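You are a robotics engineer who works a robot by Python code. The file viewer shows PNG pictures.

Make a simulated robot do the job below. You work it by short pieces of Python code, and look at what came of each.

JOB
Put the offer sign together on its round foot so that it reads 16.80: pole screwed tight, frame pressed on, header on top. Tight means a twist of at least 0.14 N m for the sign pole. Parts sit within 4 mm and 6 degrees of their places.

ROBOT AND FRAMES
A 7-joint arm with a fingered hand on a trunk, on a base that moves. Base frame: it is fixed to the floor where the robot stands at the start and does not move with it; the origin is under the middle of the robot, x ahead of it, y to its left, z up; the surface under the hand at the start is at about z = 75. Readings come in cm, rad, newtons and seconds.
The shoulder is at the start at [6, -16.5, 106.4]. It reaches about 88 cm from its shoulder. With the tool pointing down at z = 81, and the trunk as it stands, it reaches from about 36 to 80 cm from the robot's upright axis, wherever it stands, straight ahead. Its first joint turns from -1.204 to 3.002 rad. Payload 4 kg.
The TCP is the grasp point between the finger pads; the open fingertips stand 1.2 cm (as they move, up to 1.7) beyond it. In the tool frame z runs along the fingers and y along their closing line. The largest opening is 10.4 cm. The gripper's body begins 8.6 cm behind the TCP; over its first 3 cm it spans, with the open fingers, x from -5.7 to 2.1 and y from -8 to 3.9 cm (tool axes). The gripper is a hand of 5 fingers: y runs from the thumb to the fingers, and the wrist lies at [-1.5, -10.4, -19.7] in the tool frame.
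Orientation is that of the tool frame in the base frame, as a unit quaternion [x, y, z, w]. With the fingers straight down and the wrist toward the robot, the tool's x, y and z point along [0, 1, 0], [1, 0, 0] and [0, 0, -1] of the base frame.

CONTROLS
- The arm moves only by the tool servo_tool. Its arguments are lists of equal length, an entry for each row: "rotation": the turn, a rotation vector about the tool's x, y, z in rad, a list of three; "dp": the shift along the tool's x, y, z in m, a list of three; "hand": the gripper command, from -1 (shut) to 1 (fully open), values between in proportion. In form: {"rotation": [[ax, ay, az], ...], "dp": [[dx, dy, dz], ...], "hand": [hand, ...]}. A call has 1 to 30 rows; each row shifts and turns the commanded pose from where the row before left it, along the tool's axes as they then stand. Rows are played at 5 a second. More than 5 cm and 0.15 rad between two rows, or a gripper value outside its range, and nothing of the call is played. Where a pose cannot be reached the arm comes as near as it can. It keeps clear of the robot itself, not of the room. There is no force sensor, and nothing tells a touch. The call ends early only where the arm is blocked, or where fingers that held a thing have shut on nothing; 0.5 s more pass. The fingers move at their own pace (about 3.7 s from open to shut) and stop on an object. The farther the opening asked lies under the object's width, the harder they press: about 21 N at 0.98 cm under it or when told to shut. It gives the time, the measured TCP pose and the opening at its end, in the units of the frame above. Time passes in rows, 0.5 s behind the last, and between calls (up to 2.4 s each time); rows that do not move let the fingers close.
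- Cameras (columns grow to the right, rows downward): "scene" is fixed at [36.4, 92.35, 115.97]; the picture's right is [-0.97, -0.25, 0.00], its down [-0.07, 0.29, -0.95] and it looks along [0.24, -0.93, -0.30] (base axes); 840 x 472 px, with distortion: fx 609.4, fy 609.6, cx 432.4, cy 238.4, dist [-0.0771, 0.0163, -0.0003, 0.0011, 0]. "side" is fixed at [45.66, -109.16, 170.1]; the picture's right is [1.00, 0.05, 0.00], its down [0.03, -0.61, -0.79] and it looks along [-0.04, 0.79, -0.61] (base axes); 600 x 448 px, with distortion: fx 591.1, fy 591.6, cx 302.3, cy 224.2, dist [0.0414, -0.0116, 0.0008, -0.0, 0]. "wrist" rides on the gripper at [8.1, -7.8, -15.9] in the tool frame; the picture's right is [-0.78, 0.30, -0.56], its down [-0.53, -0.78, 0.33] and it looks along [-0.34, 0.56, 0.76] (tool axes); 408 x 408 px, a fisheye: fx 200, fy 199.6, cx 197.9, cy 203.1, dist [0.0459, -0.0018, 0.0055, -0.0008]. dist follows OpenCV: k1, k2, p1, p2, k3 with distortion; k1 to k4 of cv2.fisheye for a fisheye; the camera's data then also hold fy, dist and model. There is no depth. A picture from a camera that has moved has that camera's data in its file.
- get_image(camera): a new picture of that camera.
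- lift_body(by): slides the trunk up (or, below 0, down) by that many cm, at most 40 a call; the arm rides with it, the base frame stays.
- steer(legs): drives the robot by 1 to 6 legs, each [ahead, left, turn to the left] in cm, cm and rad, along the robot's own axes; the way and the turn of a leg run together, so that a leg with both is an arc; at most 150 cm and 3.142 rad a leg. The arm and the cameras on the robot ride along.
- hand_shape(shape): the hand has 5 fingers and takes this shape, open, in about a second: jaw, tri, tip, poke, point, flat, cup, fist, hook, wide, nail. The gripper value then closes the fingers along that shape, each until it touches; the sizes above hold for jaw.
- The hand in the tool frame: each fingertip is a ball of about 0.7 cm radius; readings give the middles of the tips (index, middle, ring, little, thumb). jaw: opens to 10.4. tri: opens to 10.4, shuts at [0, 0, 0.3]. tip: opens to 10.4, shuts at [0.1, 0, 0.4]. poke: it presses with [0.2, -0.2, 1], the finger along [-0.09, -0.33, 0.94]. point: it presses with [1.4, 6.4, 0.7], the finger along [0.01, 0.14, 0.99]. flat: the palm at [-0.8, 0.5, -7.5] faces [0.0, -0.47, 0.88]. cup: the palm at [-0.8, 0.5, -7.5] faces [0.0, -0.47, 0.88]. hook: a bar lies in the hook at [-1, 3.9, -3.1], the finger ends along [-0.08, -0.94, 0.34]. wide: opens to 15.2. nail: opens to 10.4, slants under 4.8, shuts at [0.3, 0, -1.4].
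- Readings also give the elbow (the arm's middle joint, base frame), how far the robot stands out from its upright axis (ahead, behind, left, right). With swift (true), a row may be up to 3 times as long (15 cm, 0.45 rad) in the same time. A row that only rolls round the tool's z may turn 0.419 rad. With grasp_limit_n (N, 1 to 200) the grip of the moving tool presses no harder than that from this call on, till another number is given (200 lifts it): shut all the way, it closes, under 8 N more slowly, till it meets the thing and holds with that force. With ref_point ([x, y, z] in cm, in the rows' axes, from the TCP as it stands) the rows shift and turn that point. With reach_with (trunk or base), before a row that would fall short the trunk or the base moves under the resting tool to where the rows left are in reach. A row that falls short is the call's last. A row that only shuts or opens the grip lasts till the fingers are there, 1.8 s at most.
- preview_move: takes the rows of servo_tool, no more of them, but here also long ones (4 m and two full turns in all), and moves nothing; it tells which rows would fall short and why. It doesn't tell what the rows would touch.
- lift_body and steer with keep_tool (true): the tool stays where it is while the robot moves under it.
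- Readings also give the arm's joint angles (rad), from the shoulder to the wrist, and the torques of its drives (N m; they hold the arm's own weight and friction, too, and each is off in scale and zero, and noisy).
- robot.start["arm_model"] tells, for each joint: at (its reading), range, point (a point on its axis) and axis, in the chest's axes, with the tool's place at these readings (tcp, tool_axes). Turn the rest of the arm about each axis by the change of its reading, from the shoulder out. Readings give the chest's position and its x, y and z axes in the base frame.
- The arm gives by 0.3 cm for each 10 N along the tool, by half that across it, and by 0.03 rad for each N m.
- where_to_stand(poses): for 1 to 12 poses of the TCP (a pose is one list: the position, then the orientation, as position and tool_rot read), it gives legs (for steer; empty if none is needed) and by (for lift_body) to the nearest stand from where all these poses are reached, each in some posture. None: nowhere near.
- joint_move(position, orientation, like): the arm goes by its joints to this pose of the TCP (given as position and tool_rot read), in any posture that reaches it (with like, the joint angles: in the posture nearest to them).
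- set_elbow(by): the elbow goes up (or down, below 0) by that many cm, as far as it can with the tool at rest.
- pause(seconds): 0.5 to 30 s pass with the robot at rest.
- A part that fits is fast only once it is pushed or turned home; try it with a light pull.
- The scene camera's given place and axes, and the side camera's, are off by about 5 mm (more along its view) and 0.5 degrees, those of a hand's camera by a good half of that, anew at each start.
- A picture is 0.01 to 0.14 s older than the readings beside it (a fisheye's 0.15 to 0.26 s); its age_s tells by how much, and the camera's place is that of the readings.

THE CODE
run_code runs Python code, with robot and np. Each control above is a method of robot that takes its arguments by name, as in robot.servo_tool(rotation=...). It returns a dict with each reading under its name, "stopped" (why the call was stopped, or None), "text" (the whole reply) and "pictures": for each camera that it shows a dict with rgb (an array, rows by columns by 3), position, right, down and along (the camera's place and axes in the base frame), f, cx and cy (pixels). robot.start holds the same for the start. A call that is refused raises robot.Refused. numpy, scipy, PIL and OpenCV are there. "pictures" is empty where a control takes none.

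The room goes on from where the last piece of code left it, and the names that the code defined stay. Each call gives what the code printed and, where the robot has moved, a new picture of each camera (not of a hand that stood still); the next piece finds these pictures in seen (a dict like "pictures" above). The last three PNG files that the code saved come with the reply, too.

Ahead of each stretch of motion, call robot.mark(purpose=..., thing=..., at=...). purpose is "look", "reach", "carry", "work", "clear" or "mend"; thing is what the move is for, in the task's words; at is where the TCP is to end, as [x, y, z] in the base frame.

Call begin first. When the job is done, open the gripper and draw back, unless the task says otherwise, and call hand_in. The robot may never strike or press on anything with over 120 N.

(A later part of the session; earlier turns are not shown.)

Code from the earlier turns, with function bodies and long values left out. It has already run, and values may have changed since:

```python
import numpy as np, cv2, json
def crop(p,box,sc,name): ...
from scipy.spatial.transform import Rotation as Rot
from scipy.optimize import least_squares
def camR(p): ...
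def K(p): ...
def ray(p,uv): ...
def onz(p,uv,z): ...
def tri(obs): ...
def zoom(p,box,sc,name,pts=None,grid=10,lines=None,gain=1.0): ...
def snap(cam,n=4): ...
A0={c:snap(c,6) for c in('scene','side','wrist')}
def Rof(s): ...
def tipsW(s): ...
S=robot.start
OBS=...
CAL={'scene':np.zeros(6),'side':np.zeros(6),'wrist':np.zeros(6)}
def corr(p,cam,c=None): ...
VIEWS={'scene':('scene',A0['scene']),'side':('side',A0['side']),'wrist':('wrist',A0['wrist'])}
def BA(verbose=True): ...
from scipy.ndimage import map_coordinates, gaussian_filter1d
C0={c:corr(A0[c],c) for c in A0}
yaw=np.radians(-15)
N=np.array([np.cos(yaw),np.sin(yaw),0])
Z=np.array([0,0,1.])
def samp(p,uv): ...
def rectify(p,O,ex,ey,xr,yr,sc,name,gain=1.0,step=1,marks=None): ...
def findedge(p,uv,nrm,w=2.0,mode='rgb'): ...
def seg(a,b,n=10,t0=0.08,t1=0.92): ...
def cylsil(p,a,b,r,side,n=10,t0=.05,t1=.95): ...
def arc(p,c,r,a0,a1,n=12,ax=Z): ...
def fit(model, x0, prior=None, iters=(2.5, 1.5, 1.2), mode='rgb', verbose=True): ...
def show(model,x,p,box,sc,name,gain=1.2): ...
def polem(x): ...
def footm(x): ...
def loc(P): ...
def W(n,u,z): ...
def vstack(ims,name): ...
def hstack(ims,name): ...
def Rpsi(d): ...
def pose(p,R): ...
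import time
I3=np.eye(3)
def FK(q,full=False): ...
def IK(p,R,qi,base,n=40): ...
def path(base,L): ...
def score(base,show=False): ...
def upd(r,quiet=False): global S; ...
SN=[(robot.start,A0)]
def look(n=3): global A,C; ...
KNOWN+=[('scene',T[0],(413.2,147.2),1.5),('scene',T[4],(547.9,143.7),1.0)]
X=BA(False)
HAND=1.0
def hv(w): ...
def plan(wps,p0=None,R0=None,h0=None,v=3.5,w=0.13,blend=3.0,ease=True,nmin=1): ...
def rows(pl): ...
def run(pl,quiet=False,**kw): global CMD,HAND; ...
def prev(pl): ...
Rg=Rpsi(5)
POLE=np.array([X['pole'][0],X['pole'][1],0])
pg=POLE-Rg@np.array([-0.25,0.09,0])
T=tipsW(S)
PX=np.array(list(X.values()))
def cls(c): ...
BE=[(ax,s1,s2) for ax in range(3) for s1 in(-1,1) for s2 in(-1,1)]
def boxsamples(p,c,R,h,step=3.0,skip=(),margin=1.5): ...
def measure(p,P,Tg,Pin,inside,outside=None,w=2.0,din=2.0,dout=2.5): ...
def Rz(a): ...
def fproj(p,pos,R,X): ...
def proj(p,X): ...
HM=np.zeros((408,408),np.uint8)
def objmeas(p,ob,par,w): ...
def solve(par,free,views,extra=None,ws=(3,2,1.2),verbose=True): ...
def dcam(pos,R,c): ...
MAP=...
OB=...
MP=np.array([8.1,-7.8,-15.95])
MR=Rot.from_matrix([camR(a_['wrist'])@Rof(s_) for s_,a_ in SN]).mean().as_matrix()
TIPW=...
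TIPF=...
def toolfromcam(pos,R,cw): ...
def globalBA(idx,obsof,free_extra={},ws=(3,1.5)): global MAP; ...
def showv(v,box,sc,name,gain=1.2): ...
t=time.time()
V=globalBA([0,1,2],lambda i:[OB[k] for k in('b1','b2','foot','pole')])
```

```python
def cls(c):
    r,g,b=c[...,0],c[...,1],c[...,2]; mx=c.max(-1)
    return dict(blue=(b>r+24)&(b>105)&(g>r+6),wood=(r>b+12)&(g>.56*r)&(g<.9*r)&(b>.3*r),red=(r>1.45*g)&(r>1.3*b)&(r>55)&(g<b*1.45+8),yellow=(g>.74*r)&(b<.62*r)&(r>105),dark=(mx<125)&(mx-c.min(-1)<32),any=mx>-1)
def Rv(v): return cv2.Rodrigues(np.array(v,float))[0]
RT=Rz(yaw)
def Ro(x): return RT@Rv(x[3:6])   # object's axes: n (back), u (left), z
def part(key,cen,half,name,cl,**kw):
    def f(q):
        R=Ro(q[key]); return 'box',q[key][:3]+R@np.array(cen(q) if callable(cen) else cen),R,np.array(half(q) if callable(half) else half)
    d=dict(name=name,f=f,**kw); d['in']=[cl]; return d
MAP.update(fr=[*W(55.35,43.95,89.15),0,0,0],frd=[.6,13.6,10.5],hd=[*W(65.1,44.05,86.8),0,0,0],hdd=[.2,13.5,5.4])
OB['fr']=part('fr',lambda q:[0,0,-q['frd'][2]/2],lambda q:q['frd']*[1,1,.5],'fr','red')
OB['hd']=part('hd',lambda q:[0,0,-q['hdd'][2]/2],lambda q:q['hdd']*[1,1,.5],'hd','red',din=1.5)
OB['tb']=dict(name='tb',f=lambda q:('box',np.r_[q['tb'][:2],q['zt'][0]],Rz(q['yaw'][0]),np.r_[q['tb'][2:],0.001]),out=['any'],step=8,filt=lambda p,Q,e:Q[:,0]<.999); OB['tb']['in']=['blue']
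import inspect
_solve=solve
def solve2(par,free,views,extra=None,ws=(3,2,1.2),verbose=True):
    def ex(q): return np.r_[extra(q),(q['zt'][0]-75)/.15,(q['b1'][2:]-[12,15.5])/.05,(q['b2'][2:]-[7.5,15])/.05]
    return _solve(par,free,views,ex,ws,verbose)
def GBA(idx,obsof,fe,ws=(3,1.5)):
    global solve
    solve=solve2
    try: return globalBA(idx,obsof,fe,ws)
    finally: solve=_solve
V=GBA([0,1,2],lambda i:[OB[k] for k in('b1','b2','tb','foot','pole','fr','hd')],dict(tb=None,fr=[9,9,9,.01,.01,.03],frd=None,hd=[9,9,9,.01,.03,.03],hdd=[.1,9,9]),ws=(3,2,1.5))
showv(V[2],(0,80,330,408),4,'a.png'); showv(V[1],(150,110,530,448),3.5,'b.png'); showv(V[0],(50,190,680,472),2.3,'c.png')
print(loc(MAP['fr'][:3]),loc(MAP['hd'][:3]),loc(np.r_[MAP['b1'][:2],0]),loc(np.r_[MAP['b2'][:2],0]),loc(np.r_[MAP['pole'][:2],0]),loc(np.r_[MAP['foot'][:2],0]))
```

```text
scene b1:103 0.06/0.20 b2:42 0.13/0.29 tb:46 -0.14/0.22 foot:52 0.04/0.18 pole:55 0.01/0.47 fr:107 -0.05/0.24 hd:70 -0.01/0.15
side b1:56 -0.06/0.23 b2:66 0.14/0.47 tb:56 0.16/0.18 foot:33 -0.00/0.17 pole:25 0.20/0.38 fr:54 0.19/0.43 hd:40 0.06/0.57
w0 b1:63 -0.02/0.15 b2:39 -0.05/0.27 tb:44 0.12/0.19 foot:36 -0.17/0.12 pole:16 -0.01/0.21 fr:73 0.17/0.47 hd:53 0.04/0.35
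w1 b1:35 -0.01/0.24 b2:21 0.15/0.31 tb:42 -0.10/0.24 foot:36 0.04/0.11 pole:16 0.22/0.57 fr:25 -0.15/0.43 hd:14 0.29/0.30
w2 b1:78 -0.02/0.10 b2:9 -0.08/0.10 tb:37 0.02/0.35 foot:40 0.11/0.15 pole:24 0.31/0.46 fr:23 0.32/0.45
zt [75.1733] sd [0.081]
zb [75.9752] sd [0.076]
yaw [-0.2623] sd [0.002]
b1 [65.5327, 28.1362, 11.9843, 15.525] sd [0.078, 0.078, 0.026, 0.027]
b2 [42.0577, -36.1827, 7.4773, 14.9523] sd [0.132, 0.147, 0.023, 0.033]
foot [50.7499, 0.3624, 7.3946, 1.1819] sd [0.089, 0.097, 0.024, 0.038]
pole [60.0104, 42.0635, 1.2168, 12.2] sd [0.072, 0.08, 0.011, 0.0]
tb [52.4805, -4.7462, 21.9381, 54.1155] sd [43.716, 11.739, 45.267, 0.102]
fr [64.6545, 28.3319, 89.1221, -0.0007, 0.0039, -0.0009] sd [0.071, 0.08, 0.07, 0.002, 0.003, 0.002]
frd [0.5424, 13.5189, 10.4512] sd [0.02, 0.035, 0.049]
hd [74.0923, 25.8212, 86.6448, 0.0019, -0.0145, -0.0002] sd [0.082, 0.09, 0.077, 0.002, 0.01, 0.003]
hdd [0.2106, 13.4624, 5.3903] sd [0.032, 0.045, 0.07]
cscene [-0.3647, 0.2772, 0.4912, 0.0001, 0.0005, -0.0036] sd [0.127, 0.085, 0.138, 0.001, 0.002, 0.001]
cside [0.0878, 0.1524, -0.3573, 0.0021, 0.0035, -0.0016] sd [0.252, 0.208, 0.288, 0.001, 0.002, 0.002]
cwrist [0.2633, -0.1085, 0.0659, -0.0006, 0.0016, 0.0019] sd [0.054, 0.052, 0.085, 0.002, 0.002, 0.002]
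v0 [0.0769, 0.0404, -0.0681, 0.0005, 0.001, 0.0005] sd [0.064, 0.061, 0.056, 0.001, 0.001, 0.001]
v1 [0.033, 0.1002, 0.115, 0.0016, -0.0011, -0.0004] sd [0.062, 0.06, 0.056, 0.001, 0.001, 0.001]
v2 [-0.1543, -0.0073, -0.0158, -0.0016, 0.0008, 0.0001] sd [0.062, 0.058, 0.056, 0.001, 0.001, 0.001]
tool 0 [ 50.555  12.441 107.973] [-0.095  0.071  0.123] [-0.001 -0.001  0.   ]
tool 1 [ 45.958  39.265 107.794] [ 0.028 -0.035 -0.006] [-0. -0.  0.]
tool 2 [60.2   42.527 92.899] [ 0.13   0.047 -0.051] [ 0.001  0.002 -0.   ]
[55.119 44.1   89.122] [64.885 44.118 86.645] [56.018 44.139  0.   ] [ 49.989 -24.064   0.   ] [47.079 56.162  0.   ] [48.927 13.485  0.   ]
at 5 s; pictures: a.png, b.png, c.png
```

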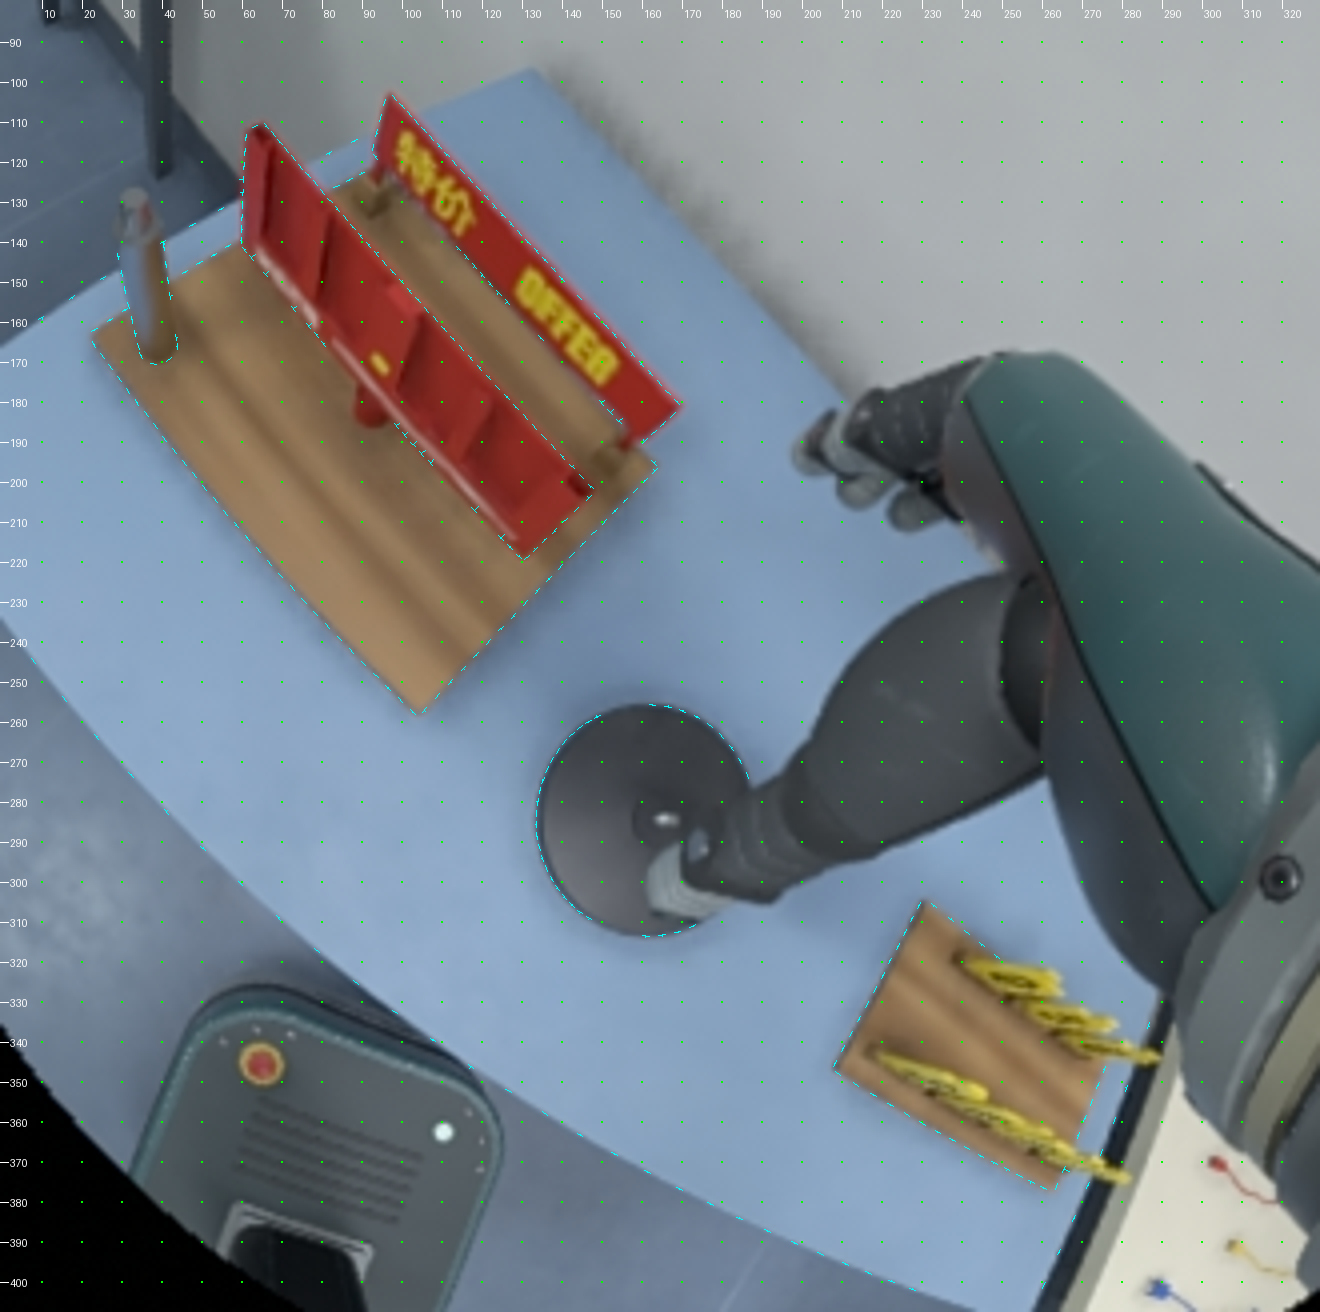

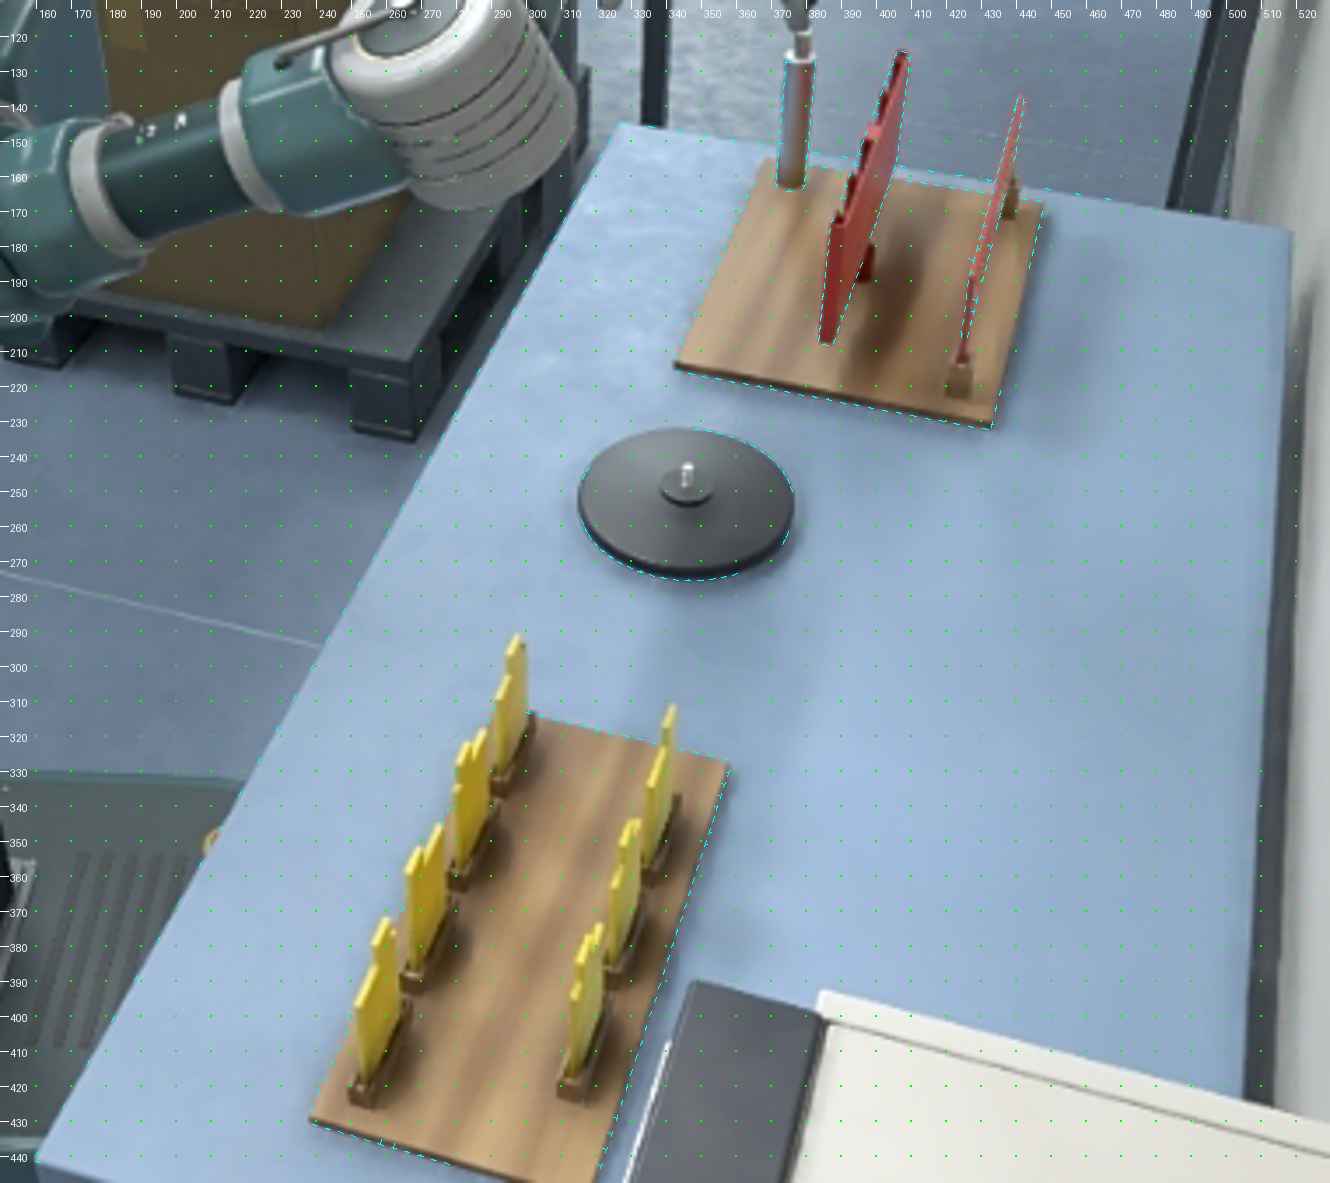

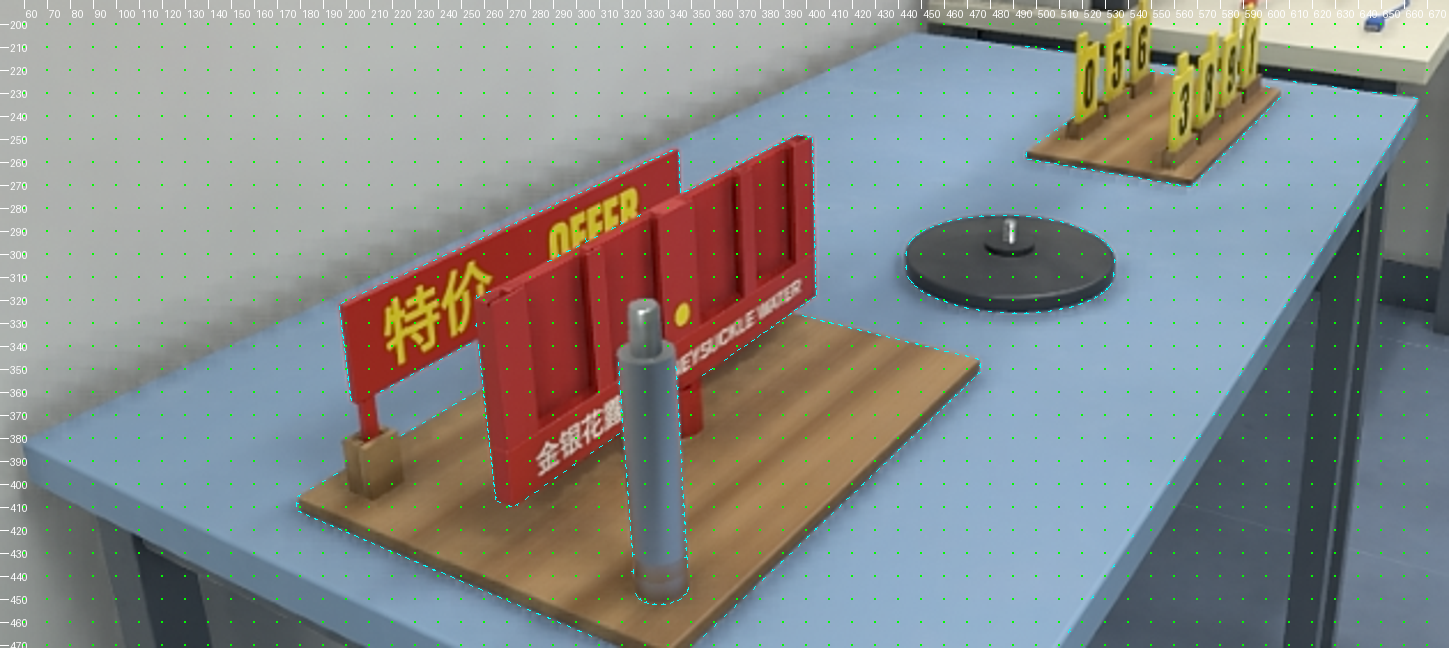

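```python
MAP['tb'][:2]+=6.5*N[:2]; MAP['tb'][2]+=6.5
STATIC=['b1','b2','tb','foot','fr','hd']
def wview(i=-1,obs=None):
    p=SN[i][1]['wrist']; R=camR(p)
    return dict(name='w',p=p,cam=(lambda q:dcam(p['position'],R,CAL['wrist']+q['v'])),obs=obs if obs is not None else [OB[k] for k in STATIC])
def fview(c,obs,i=-1):
    p=SN[i][1][c]; cm=dcam(p['position'],camR(p),CAL[c]); return dict(name=c,p=p,cam=lambda q:cm,obs=obs)
def wextra(v,i=-1):
    s=SN[i][0]; Rs=Rof(s)
    def ex(q):
        p_,R_=toolfromcam(*v['cam'](q),CAL['wrist'])
        return np.r_[q['v']/np.array([.1,.1,.1,.002,.002,.002]),(p_-s['position'])/.11,cv2.Rodrigues(R_@Rs.T)[0][:,0]/.002]
    return ex
def here(i=-1,verbose=True):
    global HP,HR
    v=wview(i); q=solve(dict(MAP,v=np.zeros(6)),dict(v=None),[v],wextra(v,i),(2.5,1.2),False)
    HP,HR=toolfromcam(*v['cam'](q),CAL['wrist']); C['wrist']=v['pp']; MAP['v']=q['v']
    if verbose: print('here',HP,'loc',loc(HP),'d',HP-SN[i][0]['position'],'psi %.2f'%np.degrees(np.arctan2(HR[1,1],HR[0,1])),'z',HR[:,2].round(4),'n',len(v['r']),'rms %.2f'%v['r'].std(),q['_sd'][:3])
    return HP,HR
def grip(h,n=1,quiet=False,**kw):
    global HAND
    r=robot.servo_tool(rotation=[[0,0,0]]*n,dp=[[0,0,0]]*n,hand=[h]*n,**kw); HAND=h; upd(r,quiet)
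    if not quiet: print('  tips',r['fingertips'])
    return r
here()
pg=np.r_[MAP['pole'][:2],0]-Rg@np.array([-0.27,0.05,0])
run(plan([(pg+Z*90,Rg,hv(4.2)),(pg+Z*86.2,Rg,hv(4.2))],HP,HR,v=2,blend=1))
grip(-1,2); look(); here()
zoom(C['scene'],(270,300,400,465),6,'a.png',gain=1.3); zoom(C['wrist'],(105,175,235,310),7,'b.png',gain=1.2)
```

```text
here [60.197 42.524 92.904] loc [47.14  56.655 92.904] d [ 0.127  0.044 -0.046] psi 4.93 z [-0.003  0.003 -1.   ] n 190 rms 0.23 [0.048 0.038 0.039]
t 6.6 pos [59.83, 42.12, 86.34] loc [46.89 56.17 86.34] psi 4.78 zaxis [ 0.006 -0.005 -1.   ] grip 4.23 stopped None
  q [1.641, 0.068, -1.679, 1.265, -2.124, 1.382, -1.698] tau [18.55, -0.16, 7.72, -0.35, -0.78, 0.07, -0.11] elbow [43.09, 8.31, 108.69]
  rows 6 err [-0.11 -0.21  0.14] [-0.005 -0.006 -0.004]
t 8.4 pos [59.87, 42.08, 86.29] loc [46.94 56.14 86.29] psi 4.78 zaxis [ 0.006 -0.005 -1.   ] grip 1.73 stopped None
  q [1.639, 0.07, -1.679, 1.265, -2.126, 1.382, -1.7] tau [19.07, 0.51, 8.01, 0.2, -0.67, 0.25, -0.03] elbow [43.09, 8.31, 108.69]
  tips [[0.62, 1.47, 0.45], [-1.21, 1.63, 0.37], [-2.65, 0.98, -0.02], [-4.36, 1.2, -1.24], [0.07, -1.58, 0.36]]
here [59.754 42.241 86.3  ] loc [46.785 56.267 86.3  ] d [-0.116  0.161  0.01 ] psi 4.87 z [ 0.005 -0.004 -1.   ] n 178 rms 0.21 [0.043 0.033 0.034]
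at 8 s; pictures: scene, wrist, side, a.png, b.png
```

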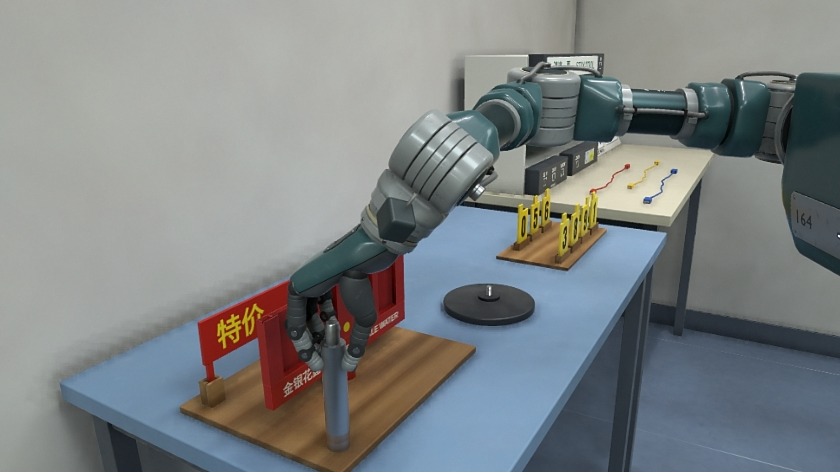

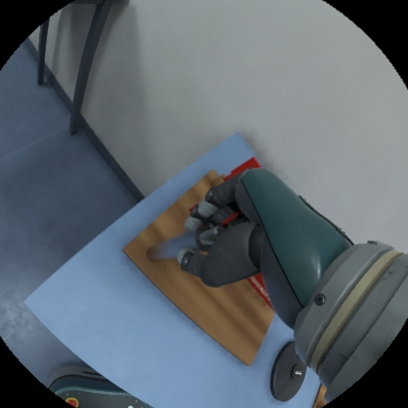

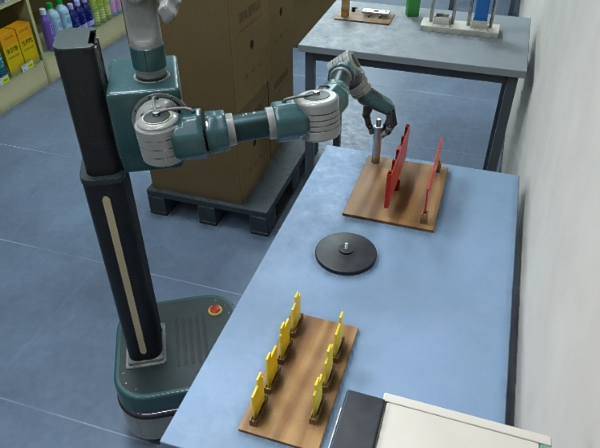

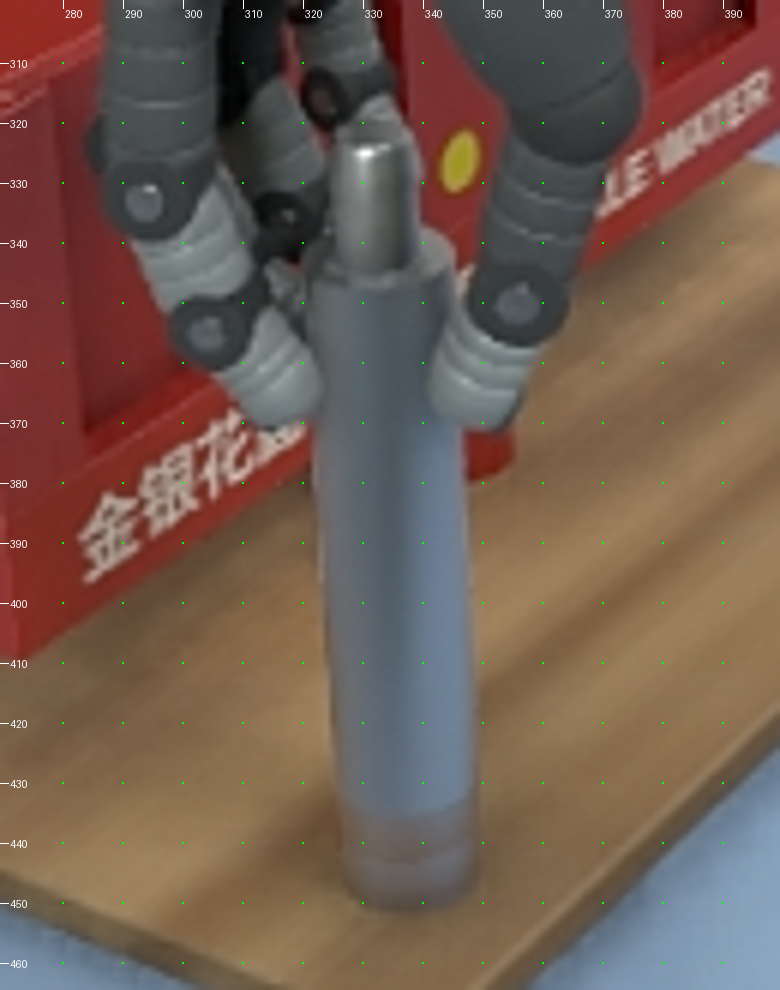

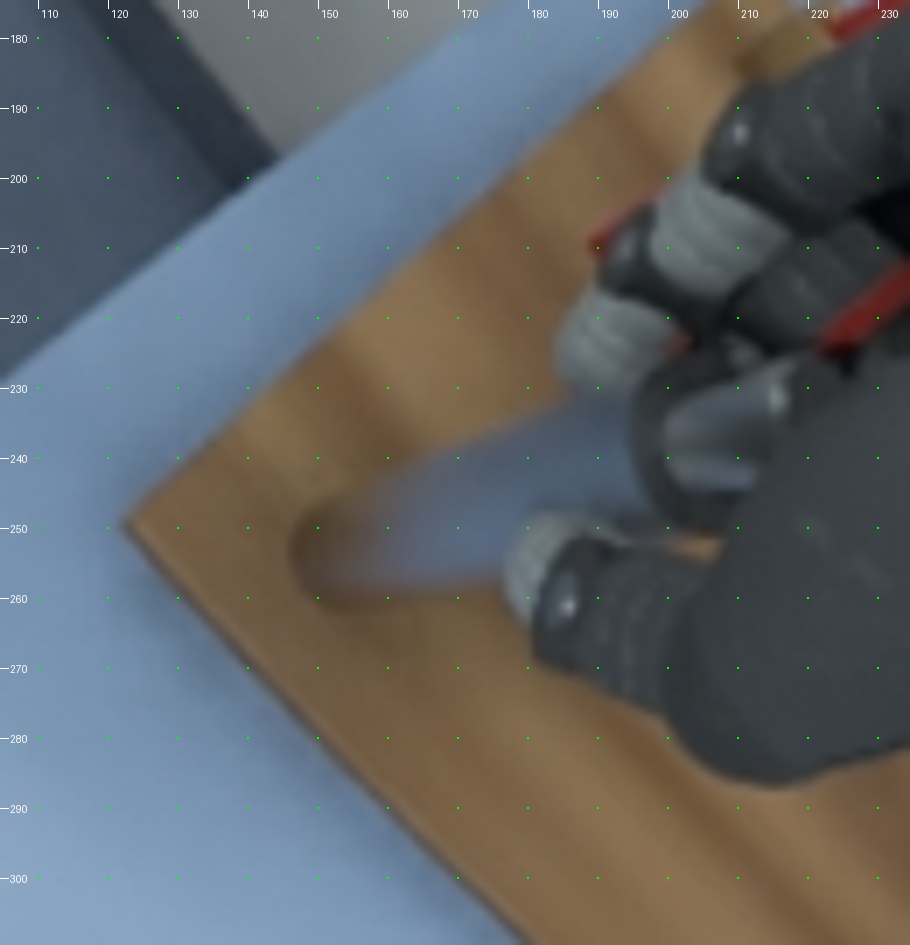

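```python
FT=np.r_[MAP['foot'][:2],0]; Rs0=Rpsi(25); ps=FT-Rs0@np.array([-0.22,0.08,0])
pl=plan([(HP+Z*7,HR,-1),(ps+Z*93.3,Rs0,-1),(ps+Z*89.9,Rs0,-1)],HP,HR,v=3,blend=3.2)
prev(pl)
robot.mark(purpose='carry',thing='sign pole',at=[float(ps[0]),float(ps[1]),88.0])
run(pl); look(); here(); print(S['fingertips'])
zoom(C['scene'],(440,180,540,330),7,'a.png',gain=1.3); zoom(C['wrist'],(115,195,235,310),8,'b.png',gain=1.3); zoom(C['side'],(305,170,390,285),9,'c.png',gain=1.2)
```

```text
every row is in reach
fingertips at the last pose, as now bent (base frame): [[52.0, 1.6, 89.5], [52.8, 0.0, 89.5], [52.9, -1.6, 89.9], [53.8, -3.0, 91.1], [49.4, -0.2, 89.6]]
t 12.9 pos [50.76, 0.37, 89.84] loc [48.93 13.5  89.84] psi 25.32 zaxis [-0.001 -0.002 -1.   ] grip 1.5 stopped None
  q [1.646, 1.482, -1.527, 2.236, -1.862, 1.122, -2.505] tau [7.44, -0.43, 8.59, 0.38, -0.58, -0.54, 0.0] elbow [22.88, -31.19, 106.62]
  rows 20 err [ 0.18 -0.16 -0.06] [-0.002  0.001  0.006]
here [50.903  0.304 90.071] loc [49.09  13.468 90.071] d [ 0.143 -0.066  0.231] psi 25.35 z [-0.  0. -1.] n 310 rms 0.32 [0.034 0.035 0.023]
[[0.69, 1.46, 0.4], [-1.11, 1.64, 0.45], [-2.65, 0.98, -0.02], [-4.36, 1.2, -1.24], [-0.07, -1.52, 0.27]]
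at 13 s; pictures: scene, wrist, side, a.png, b.png, c.png
```

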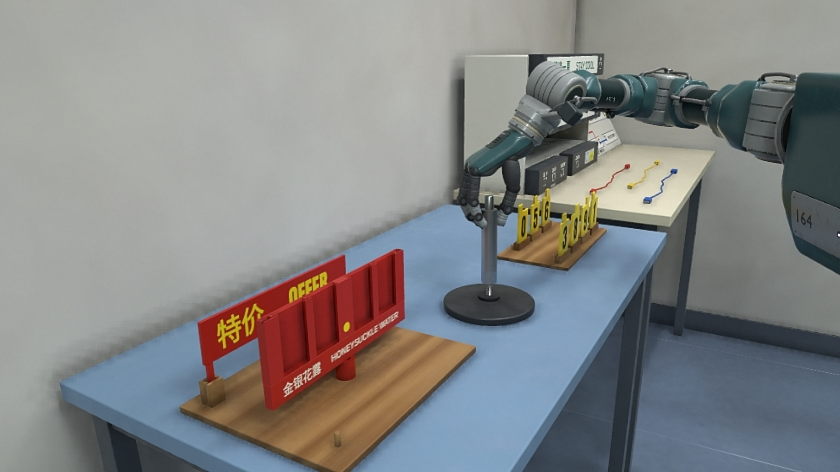

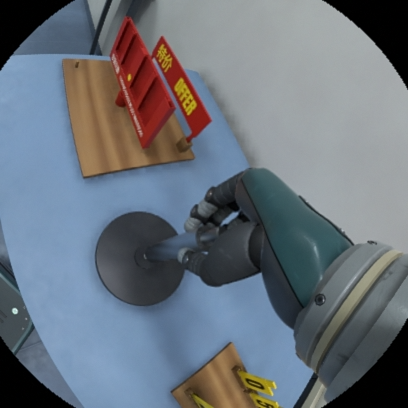

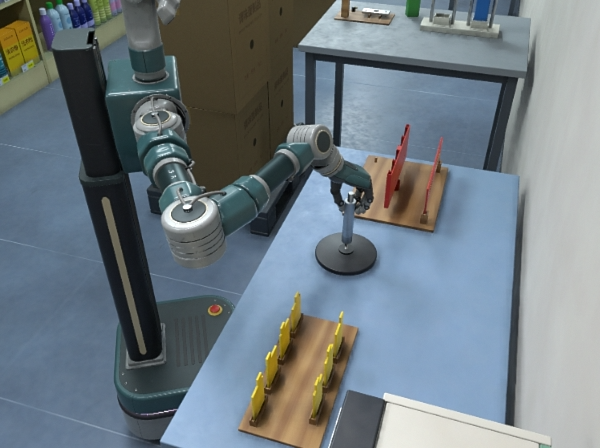

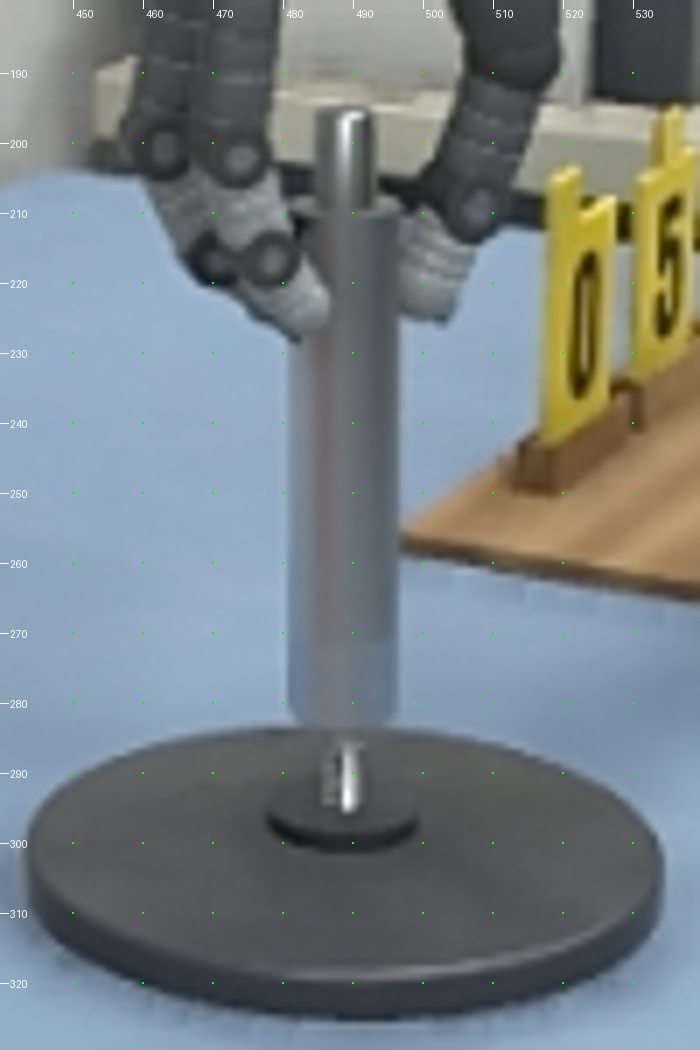

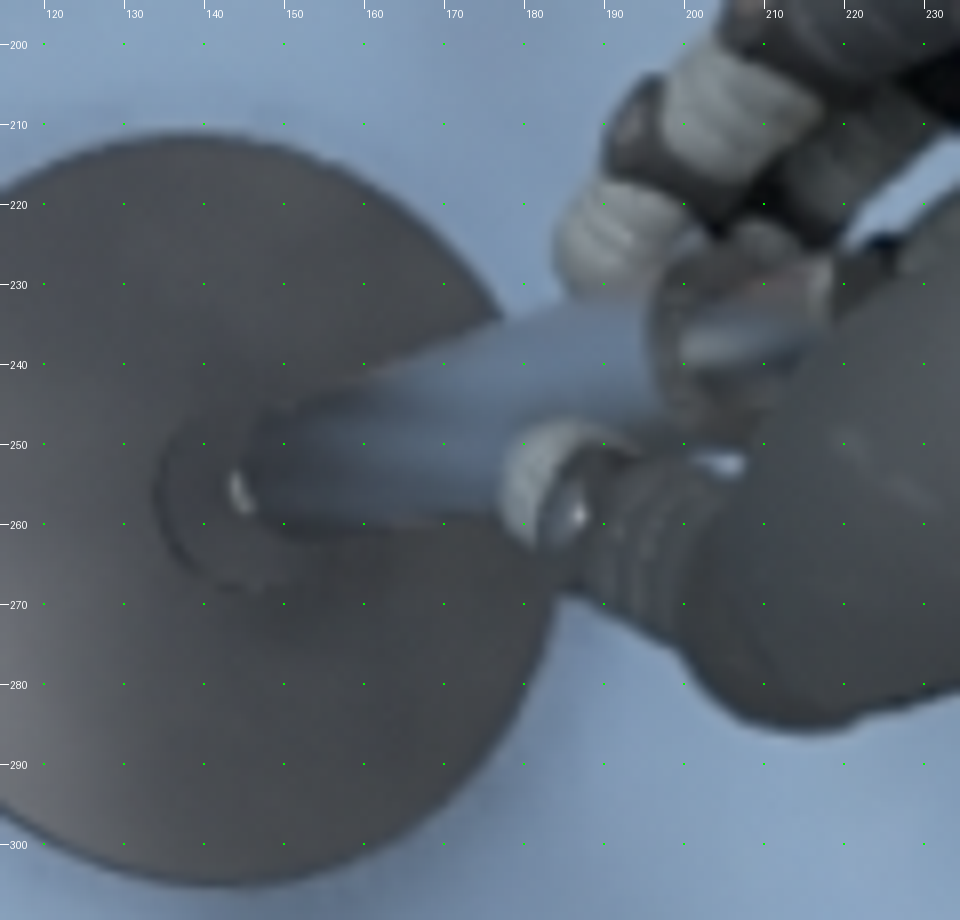

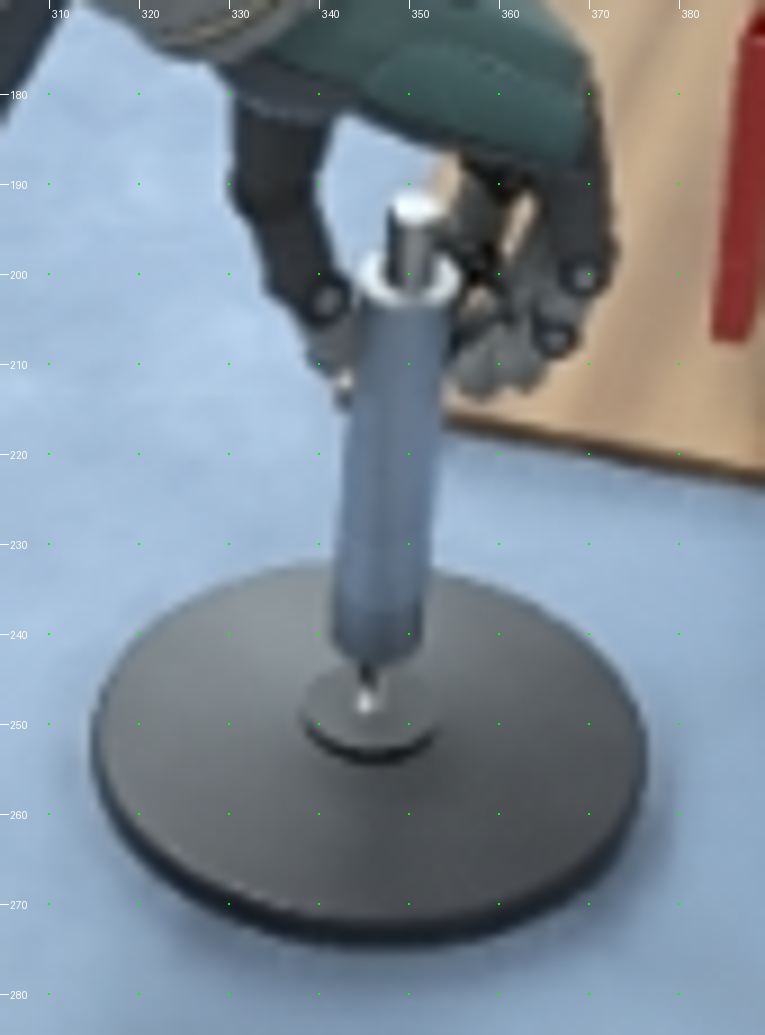

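```python
FE=dict(tb=[.5,.5,0,1],fr=[9,9,9,.01,.01,.03],frd=None,hd=[9,9,9,.01,.03,.03],hdd=[.1,9,9])
V=GBA([0,1,2,3,4],lambda i:[OB[k] for k in('b1','b2','tb','foot','fr','hd')+(('pole',) if i<3 else ())],FE,ws=(2.5,1.5))
def recal():
    global C0,C
    C0={c:corr(A0[c],c) for c in A0}; C={c:corr(A[c],c) for c in A}; here()
recal()
def polefit(x0,wrist=True):
    def m(x):
        ax=np.array([x[3],x[4],1.]); ax/=np.linalg.norm(ax); b=x[:3]; t=b+ax*12.2; tt=b+ax*14.3; E=[]
        for c in(('scene','side','wrist') if wrist else ('scene','side')):
            p=C[c]
            for s_ in(1,-1): E.append((p,cylsil(p,b,t,x[5],s_,14,.05,.7 if c!='wrist' else .55)))
            if c!='scene': E+=[(p,arc(p,b,x[5],-50,50,6)),(p,arc(p,t,x[5],-50,50,6))]
        p=C['scene']; E+=[(p,cylsil(p,t,tt,.68,1,5,.3,.85)),(p,arc(p,tt,.63,140,220,5))]
        return E
    x=fit(m,x0,iters=(1.5,1,1)); return x,m
xq,m=polefit([*MAP['foot'][:2],79.6,0,0,1.2])
print('offset',xq[:2]-MAP['foot'][:2],'in tool',HR.T@(xq[:3]-HP),HR.T@(xq[:3]+np.array([xq[3],xq[4],1])*10-HP))
print('stud top',tri([(C0['scene'],(488.7,285.3)),(C0['side'],(346,242.5))]))
xf=fit(footm,[*MAP['foot'][:2],7.4,75.15,76.3,1.8,77.1,76.7],prior=[9,9,9,9,9,.02,9,9],iters=(1.5,1))
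show(m,xq,C['scene'],(440,180,540,330),7,'a.png'); show(m,xq,C['wrist'],(115,195,235,310),8,'b.png',gain=1.5); show(m,xq,C['side'],(305,170,390,285),9,'c.png')
```

```text
scene b1:103 0.06/0.21 b2:43 0.15/0.32 tb:59 -0.36/0.49 foot:52 0.07/0.22 fr:108 -0.05/0.24 hd:70 -0.08/0.22 pole:55 -0.02/0.52
side b1:56 -0.06/0.22 b2:66 0.12/0.46 tb:63 0.17/0.28 foot:32 0.07/0.21 fr:54 0.19/0.43 hd:40 0.10/0.54 pole:25 0.16/0.37
w0 b1:63 -0.04/0.14 b2:39 -0.04/0.26 tb:49 0.08/0.19 foot:36 -0.12/0.12 fr:71 0.14/0.43 hd:52 -0.04/0.36 pole:15 -0.06/0.22
w1 b1:35 -0.02/0.23 b2:21 0.15/0.30 tb:45 -0.15/0.26 foot:36 0.08/0.11 fr:26 -0.15/0.41 hd:14 0.17/0.26 pole:16 0.20/0.56
w2 b1:77 -0.05/0.09 b2:9 -0.08/0.10 tb:41 -0.01/0.28 foot:40 0.14/0.14 fr:23 0.33/0.46 pole:24 0.24/0.44
w3 b1:84 0.00/0.14 b2:2 -0.17/0.03 tb:42 0.06/0.29 foot:33 0.12/0.14 fr:10 0.03/0.18 hd:8 0.02/0.11
w4 b1:77 0.07/0.26 b2:29 0.06/0.14 tb:24 0.66/0.22 foot:44 -0.12/0.14 fr:72 0.01/0.26 hd:70 0.11/0.13
zt [75.1414] sd [0.069]
zb [75.9427] sd [0.065]
yaw [-0.2634] sd [0.001]
b1 [65.5611, 28.1009, 11.9956, 15.5163] sd [0.065, 0.063, 0.023, 0.022]
b2 [42.0049, -36.1627, 7.4605, 14.9552] sd [0.109, 0.112, 0.022, 0.032]
foot [50.7228, 0.327, 7.4225, 1.1549] sd [0.072, 0.073, 0.02, 0.035]
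pole [60.0416, 42.0478, 1.2064, 12.2] sd [0.063, 0.069, 0.012, 0.0]
tb [58.7746, -6.4259, 28.4381, 54.0898] sd [0.085, 0.087, 0.0, 0.084]
fr [64.6595, 28.3155, 89.1019, -0.0002, 0.0038, -0.0016] sd [0.061, 0.064, 0.062, 0.002, 0.003, 0.002]
frd [0.5493, 13.5084, 10.4354] sd [0.017, 0.028, 0.043]
hd [74.0927, 25.7905, 86.6426, -0.0005, -0.0217, -0.0022] sd [0.069, 0.069, 0.068, 0.002, 0.009, 0.002]
hdd [0.1972, 13.4555, 5.3465] sd [0.028, 0.033, 0.075]
cscene [-0.389, 0.3069, 0.5194, -0.0, 0.0, -0.0046] sd [0.115, 0.074, 0.124, 0.001, 0.001, 0.001]
cside [-0.1498, 0.2254, -0.2318, 0.0019, 0.0019, -0.0017] sd [0.227, 0.202, 0.247, 0.001, 0.001, 0.002]
cwrist [0.267, -0.1095, 0.052, -0.0007, 0.0013, 0.001] sd [0.048, 0.047, 0.077, 0.001, 0.001, 0.001]
v0 [0.0585, 0.0721, -0.0323, 0.0006, 0.0008, 0.0005] sd [0.057, 0.055, 0.048, 0.001, 0.001, 0.001]
v1 [0.0324, 0.1166, 0.1456, 0.0017, -0.0014, -0.0006] sd [0.06, 0.057, 0.053, 0.001, 0.001, 0.001]
v2 [-0.142, 0.002, 0.0261, -0.0014, 0.0004, -0.0003] sd [0.056, 0.051, 0.049, 0.001, 0.001, 0.001]
v3 [-0.0953, 0.0012, -0.0029, 0.0005, 0.0002, -0.0001] sd [0.056, 0.051, 0.049, 0.001, 0.001, 0.001]
v4 [0.0707, -0.0494, -0.0821, 0.0002, -0.0006, 0.0012] sd [0.056, 0.057, 0.05, 0.001, 0.001, 0.001]
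tool 0 [ 50.544  12.423 107.926] [-0.106  0.053  0.076] [-0.001 -0.001  0.   ]
tool 1 [ 45.968  39.242 107.767] [ 0.038 -0.058 -0.033] [-0.    -0.001 -0.   ]
tool 2 [60.222 42.495 92.873] [ 0.152  0.015 -0.077] [ 0.001  0.002 -0.001]
tool 3 [59.773 42.207 86.281] [-0.097  0.127 -0.009] [0.002 0.001 0.002]
tool 4 [50.867  0.293 90.037] [ 0.107 -0.077  0.197] [ 0.002 -0.001 -0.   ]
here [50.868  0.296 90.038] loc [49.058 13.452 90.038] d [ 0.108 -0.074  0.198] psi 25.31 z [-0.  0. -1.] n 318 rms 0.25 [0.033 0.033 0.02 ]
x [50.853  0.27  79.606  0.011  0.008  1.226]
sd [0.017 0.022 0.025 0.003 0.005 0.008]
res [(14, -0.02, 0.19), (13, 0.45, 0.07), (14, 0.26, 0.19), (13, 0.35, 0.26), (5, 0.46, 0.28), (4, 0.15, 0.49), (8, 0.12, 0.6), (14, -0.22, 0.35), (4, 0.38, 0.19), (2, -0.23, 0.51), None, (4, 0.42, 0.15)]
offset [ 0.131 -0.057] in tool [-0.02  -0.025 10.432] [0.006 0.112 0.432]
stud top (array([50.75,  0.49, 78.9 ]), array([ 0.1,  0. ,  0.1, -0. ]))
x [50.763  0.382  7.473 75.235 76.297  1.803 77.278 76.781]
sd [0.012 0.012 0.012 0.016 0.012 0.019 0.021 0.022]
res [(20, -0.04, 0.16), (20, 0.03, 0.12), (10, -0.16, 0.49), (8, -0.01, 0.11), (8, 0.07, 0.14), (20, -0.05, 0.21), (20, -0.02, 0.18), (10, 0.03, 0.08), (8, 0.02, 0.08), (4, -0.25, 0.03), (20, -0.02, 0.23)]
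at 13 s; pictures: a.png, b.png, c.png
```

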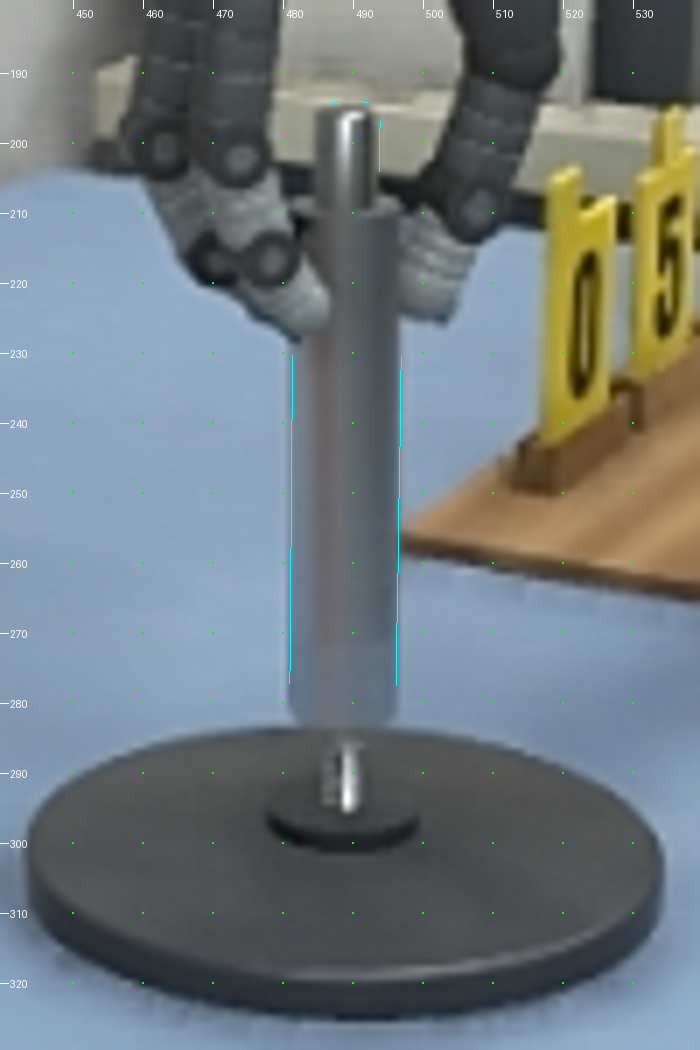

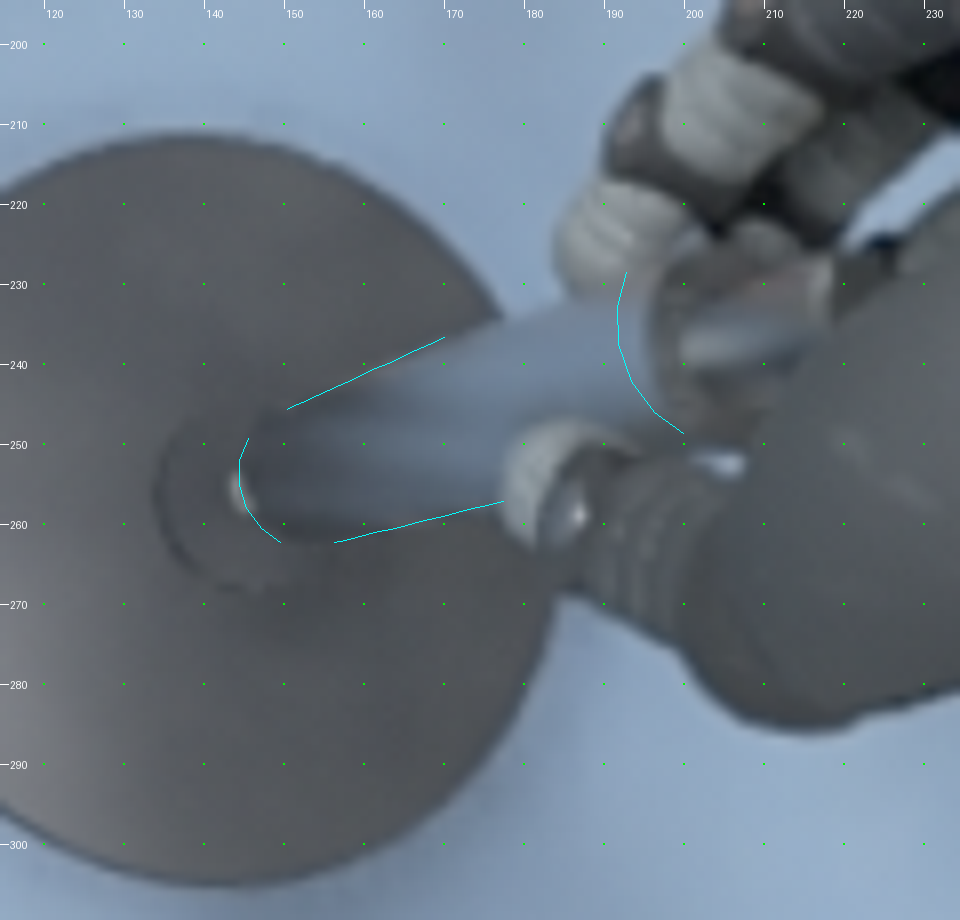

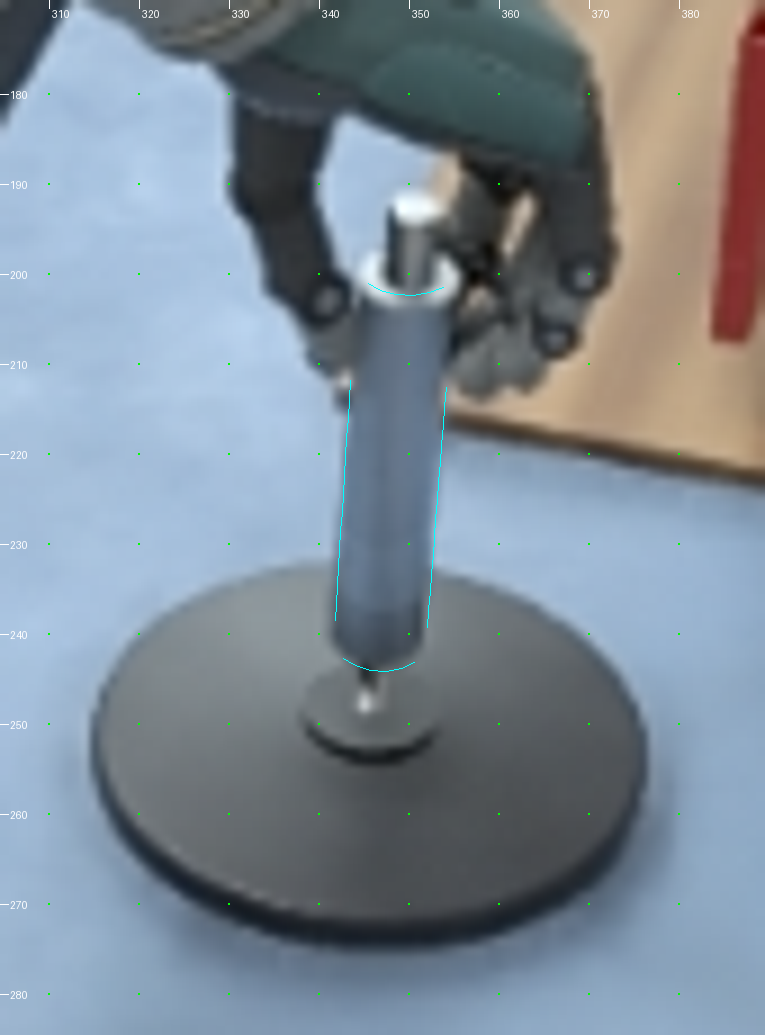

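```python
print('top',tri([(C['scene'],(489.0,195.8)),(C['side'],(350.7,192.6))]),'top at start',tri([(C0['scene'],(329.3,322.7)),(C0['side'],(379.2,118.3))]))
print('shoulder',tri([(C['scene'],(488.8,208.9)),(C['side'],(350,200.2)),(C['wrist'],(208,238.3))]))
def polefit(x0,wrist=True):
    def m(x):
        ax=np.array([x[3],x[4],1.]); ax/=np.linalg.norm(ax); b=x[:3]; t=b+ax*x[6]; tt=b+ax*14.2; E=[]
        for c in(('scene','side','wrist') if wrist else ('scene','side')):
            p=C[c]
            for s_ in(1,-1): E.append((p,cylsil(p,b,t,x[5],s_,14,.05,.7 if c!='wrist' else .55)))
            if c!='scene': E+=[(p,arc(p,b,x[5],-50,50,6)),(p,arc(p,t,x[5],-50,50,8))]
        p=C['scene']; E+=[(p,cylsil(p,t,tt,.68,1,5,.3,.85)),(p,arc(p,tt,.63,140,220,5))]
        return E
    x=fit(m,x0,iters=(2,1,1)); return x,m
xq,m=polefit([50.82,0.25,79.7,0.01,-0.025,1.2,12.0])
print('offset',xq[:2]-xf[:2],'in tool',HR.T@(xq[:3]-HP),HR.T@(xq[:3]+np.array([xq[3],xq[4],1])*10-HP))
show(m,xq,C['wrist'],(115,195,235,310),8,'b.png',gain=1.5); show(m,xq,C['side'],(305,170,390,285),9,'c.png')
```

```text
top (array([51.11,  0.23, 93.71]), array([-0.1, -0. , -0.1,  0. ])) top at start (array([59.95, 42.24, 90.25]), array([-0.2, -0.1, -0.5,  0.3]))
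shoulder (array([51.24, -0.08, 91.74]), array([-0.7, -1.3,  0.8,  0.4, -0.9,  0.4]))
x [50.813  0.337 79.611  0.023 -0.016  1.239 12.415]
sd [0.015 0.02  0.027 0.002 0.003 0.007 0.038]
res [(14, 0.06, 0.09), (14, 0.33, 0.09), (13, 0.36, 0.18), (13, 0.36, 0.15), (5, 0.34, 0.19), (5, 0.34, 0.28), (8, 0.03, 0.49), (13, -0.14, 0.33), (4, 0.41, 0.53), (7, -0.05, 0.5), (5, 0.18, 0.1), (4, 0.27, 0.2)]
offset [ 0.049 -0.045] in tool [ 0.059 -0.033 10.427] [-0.181  0.107  0.427]
at 13 s; pictures: b.png, c.png
```

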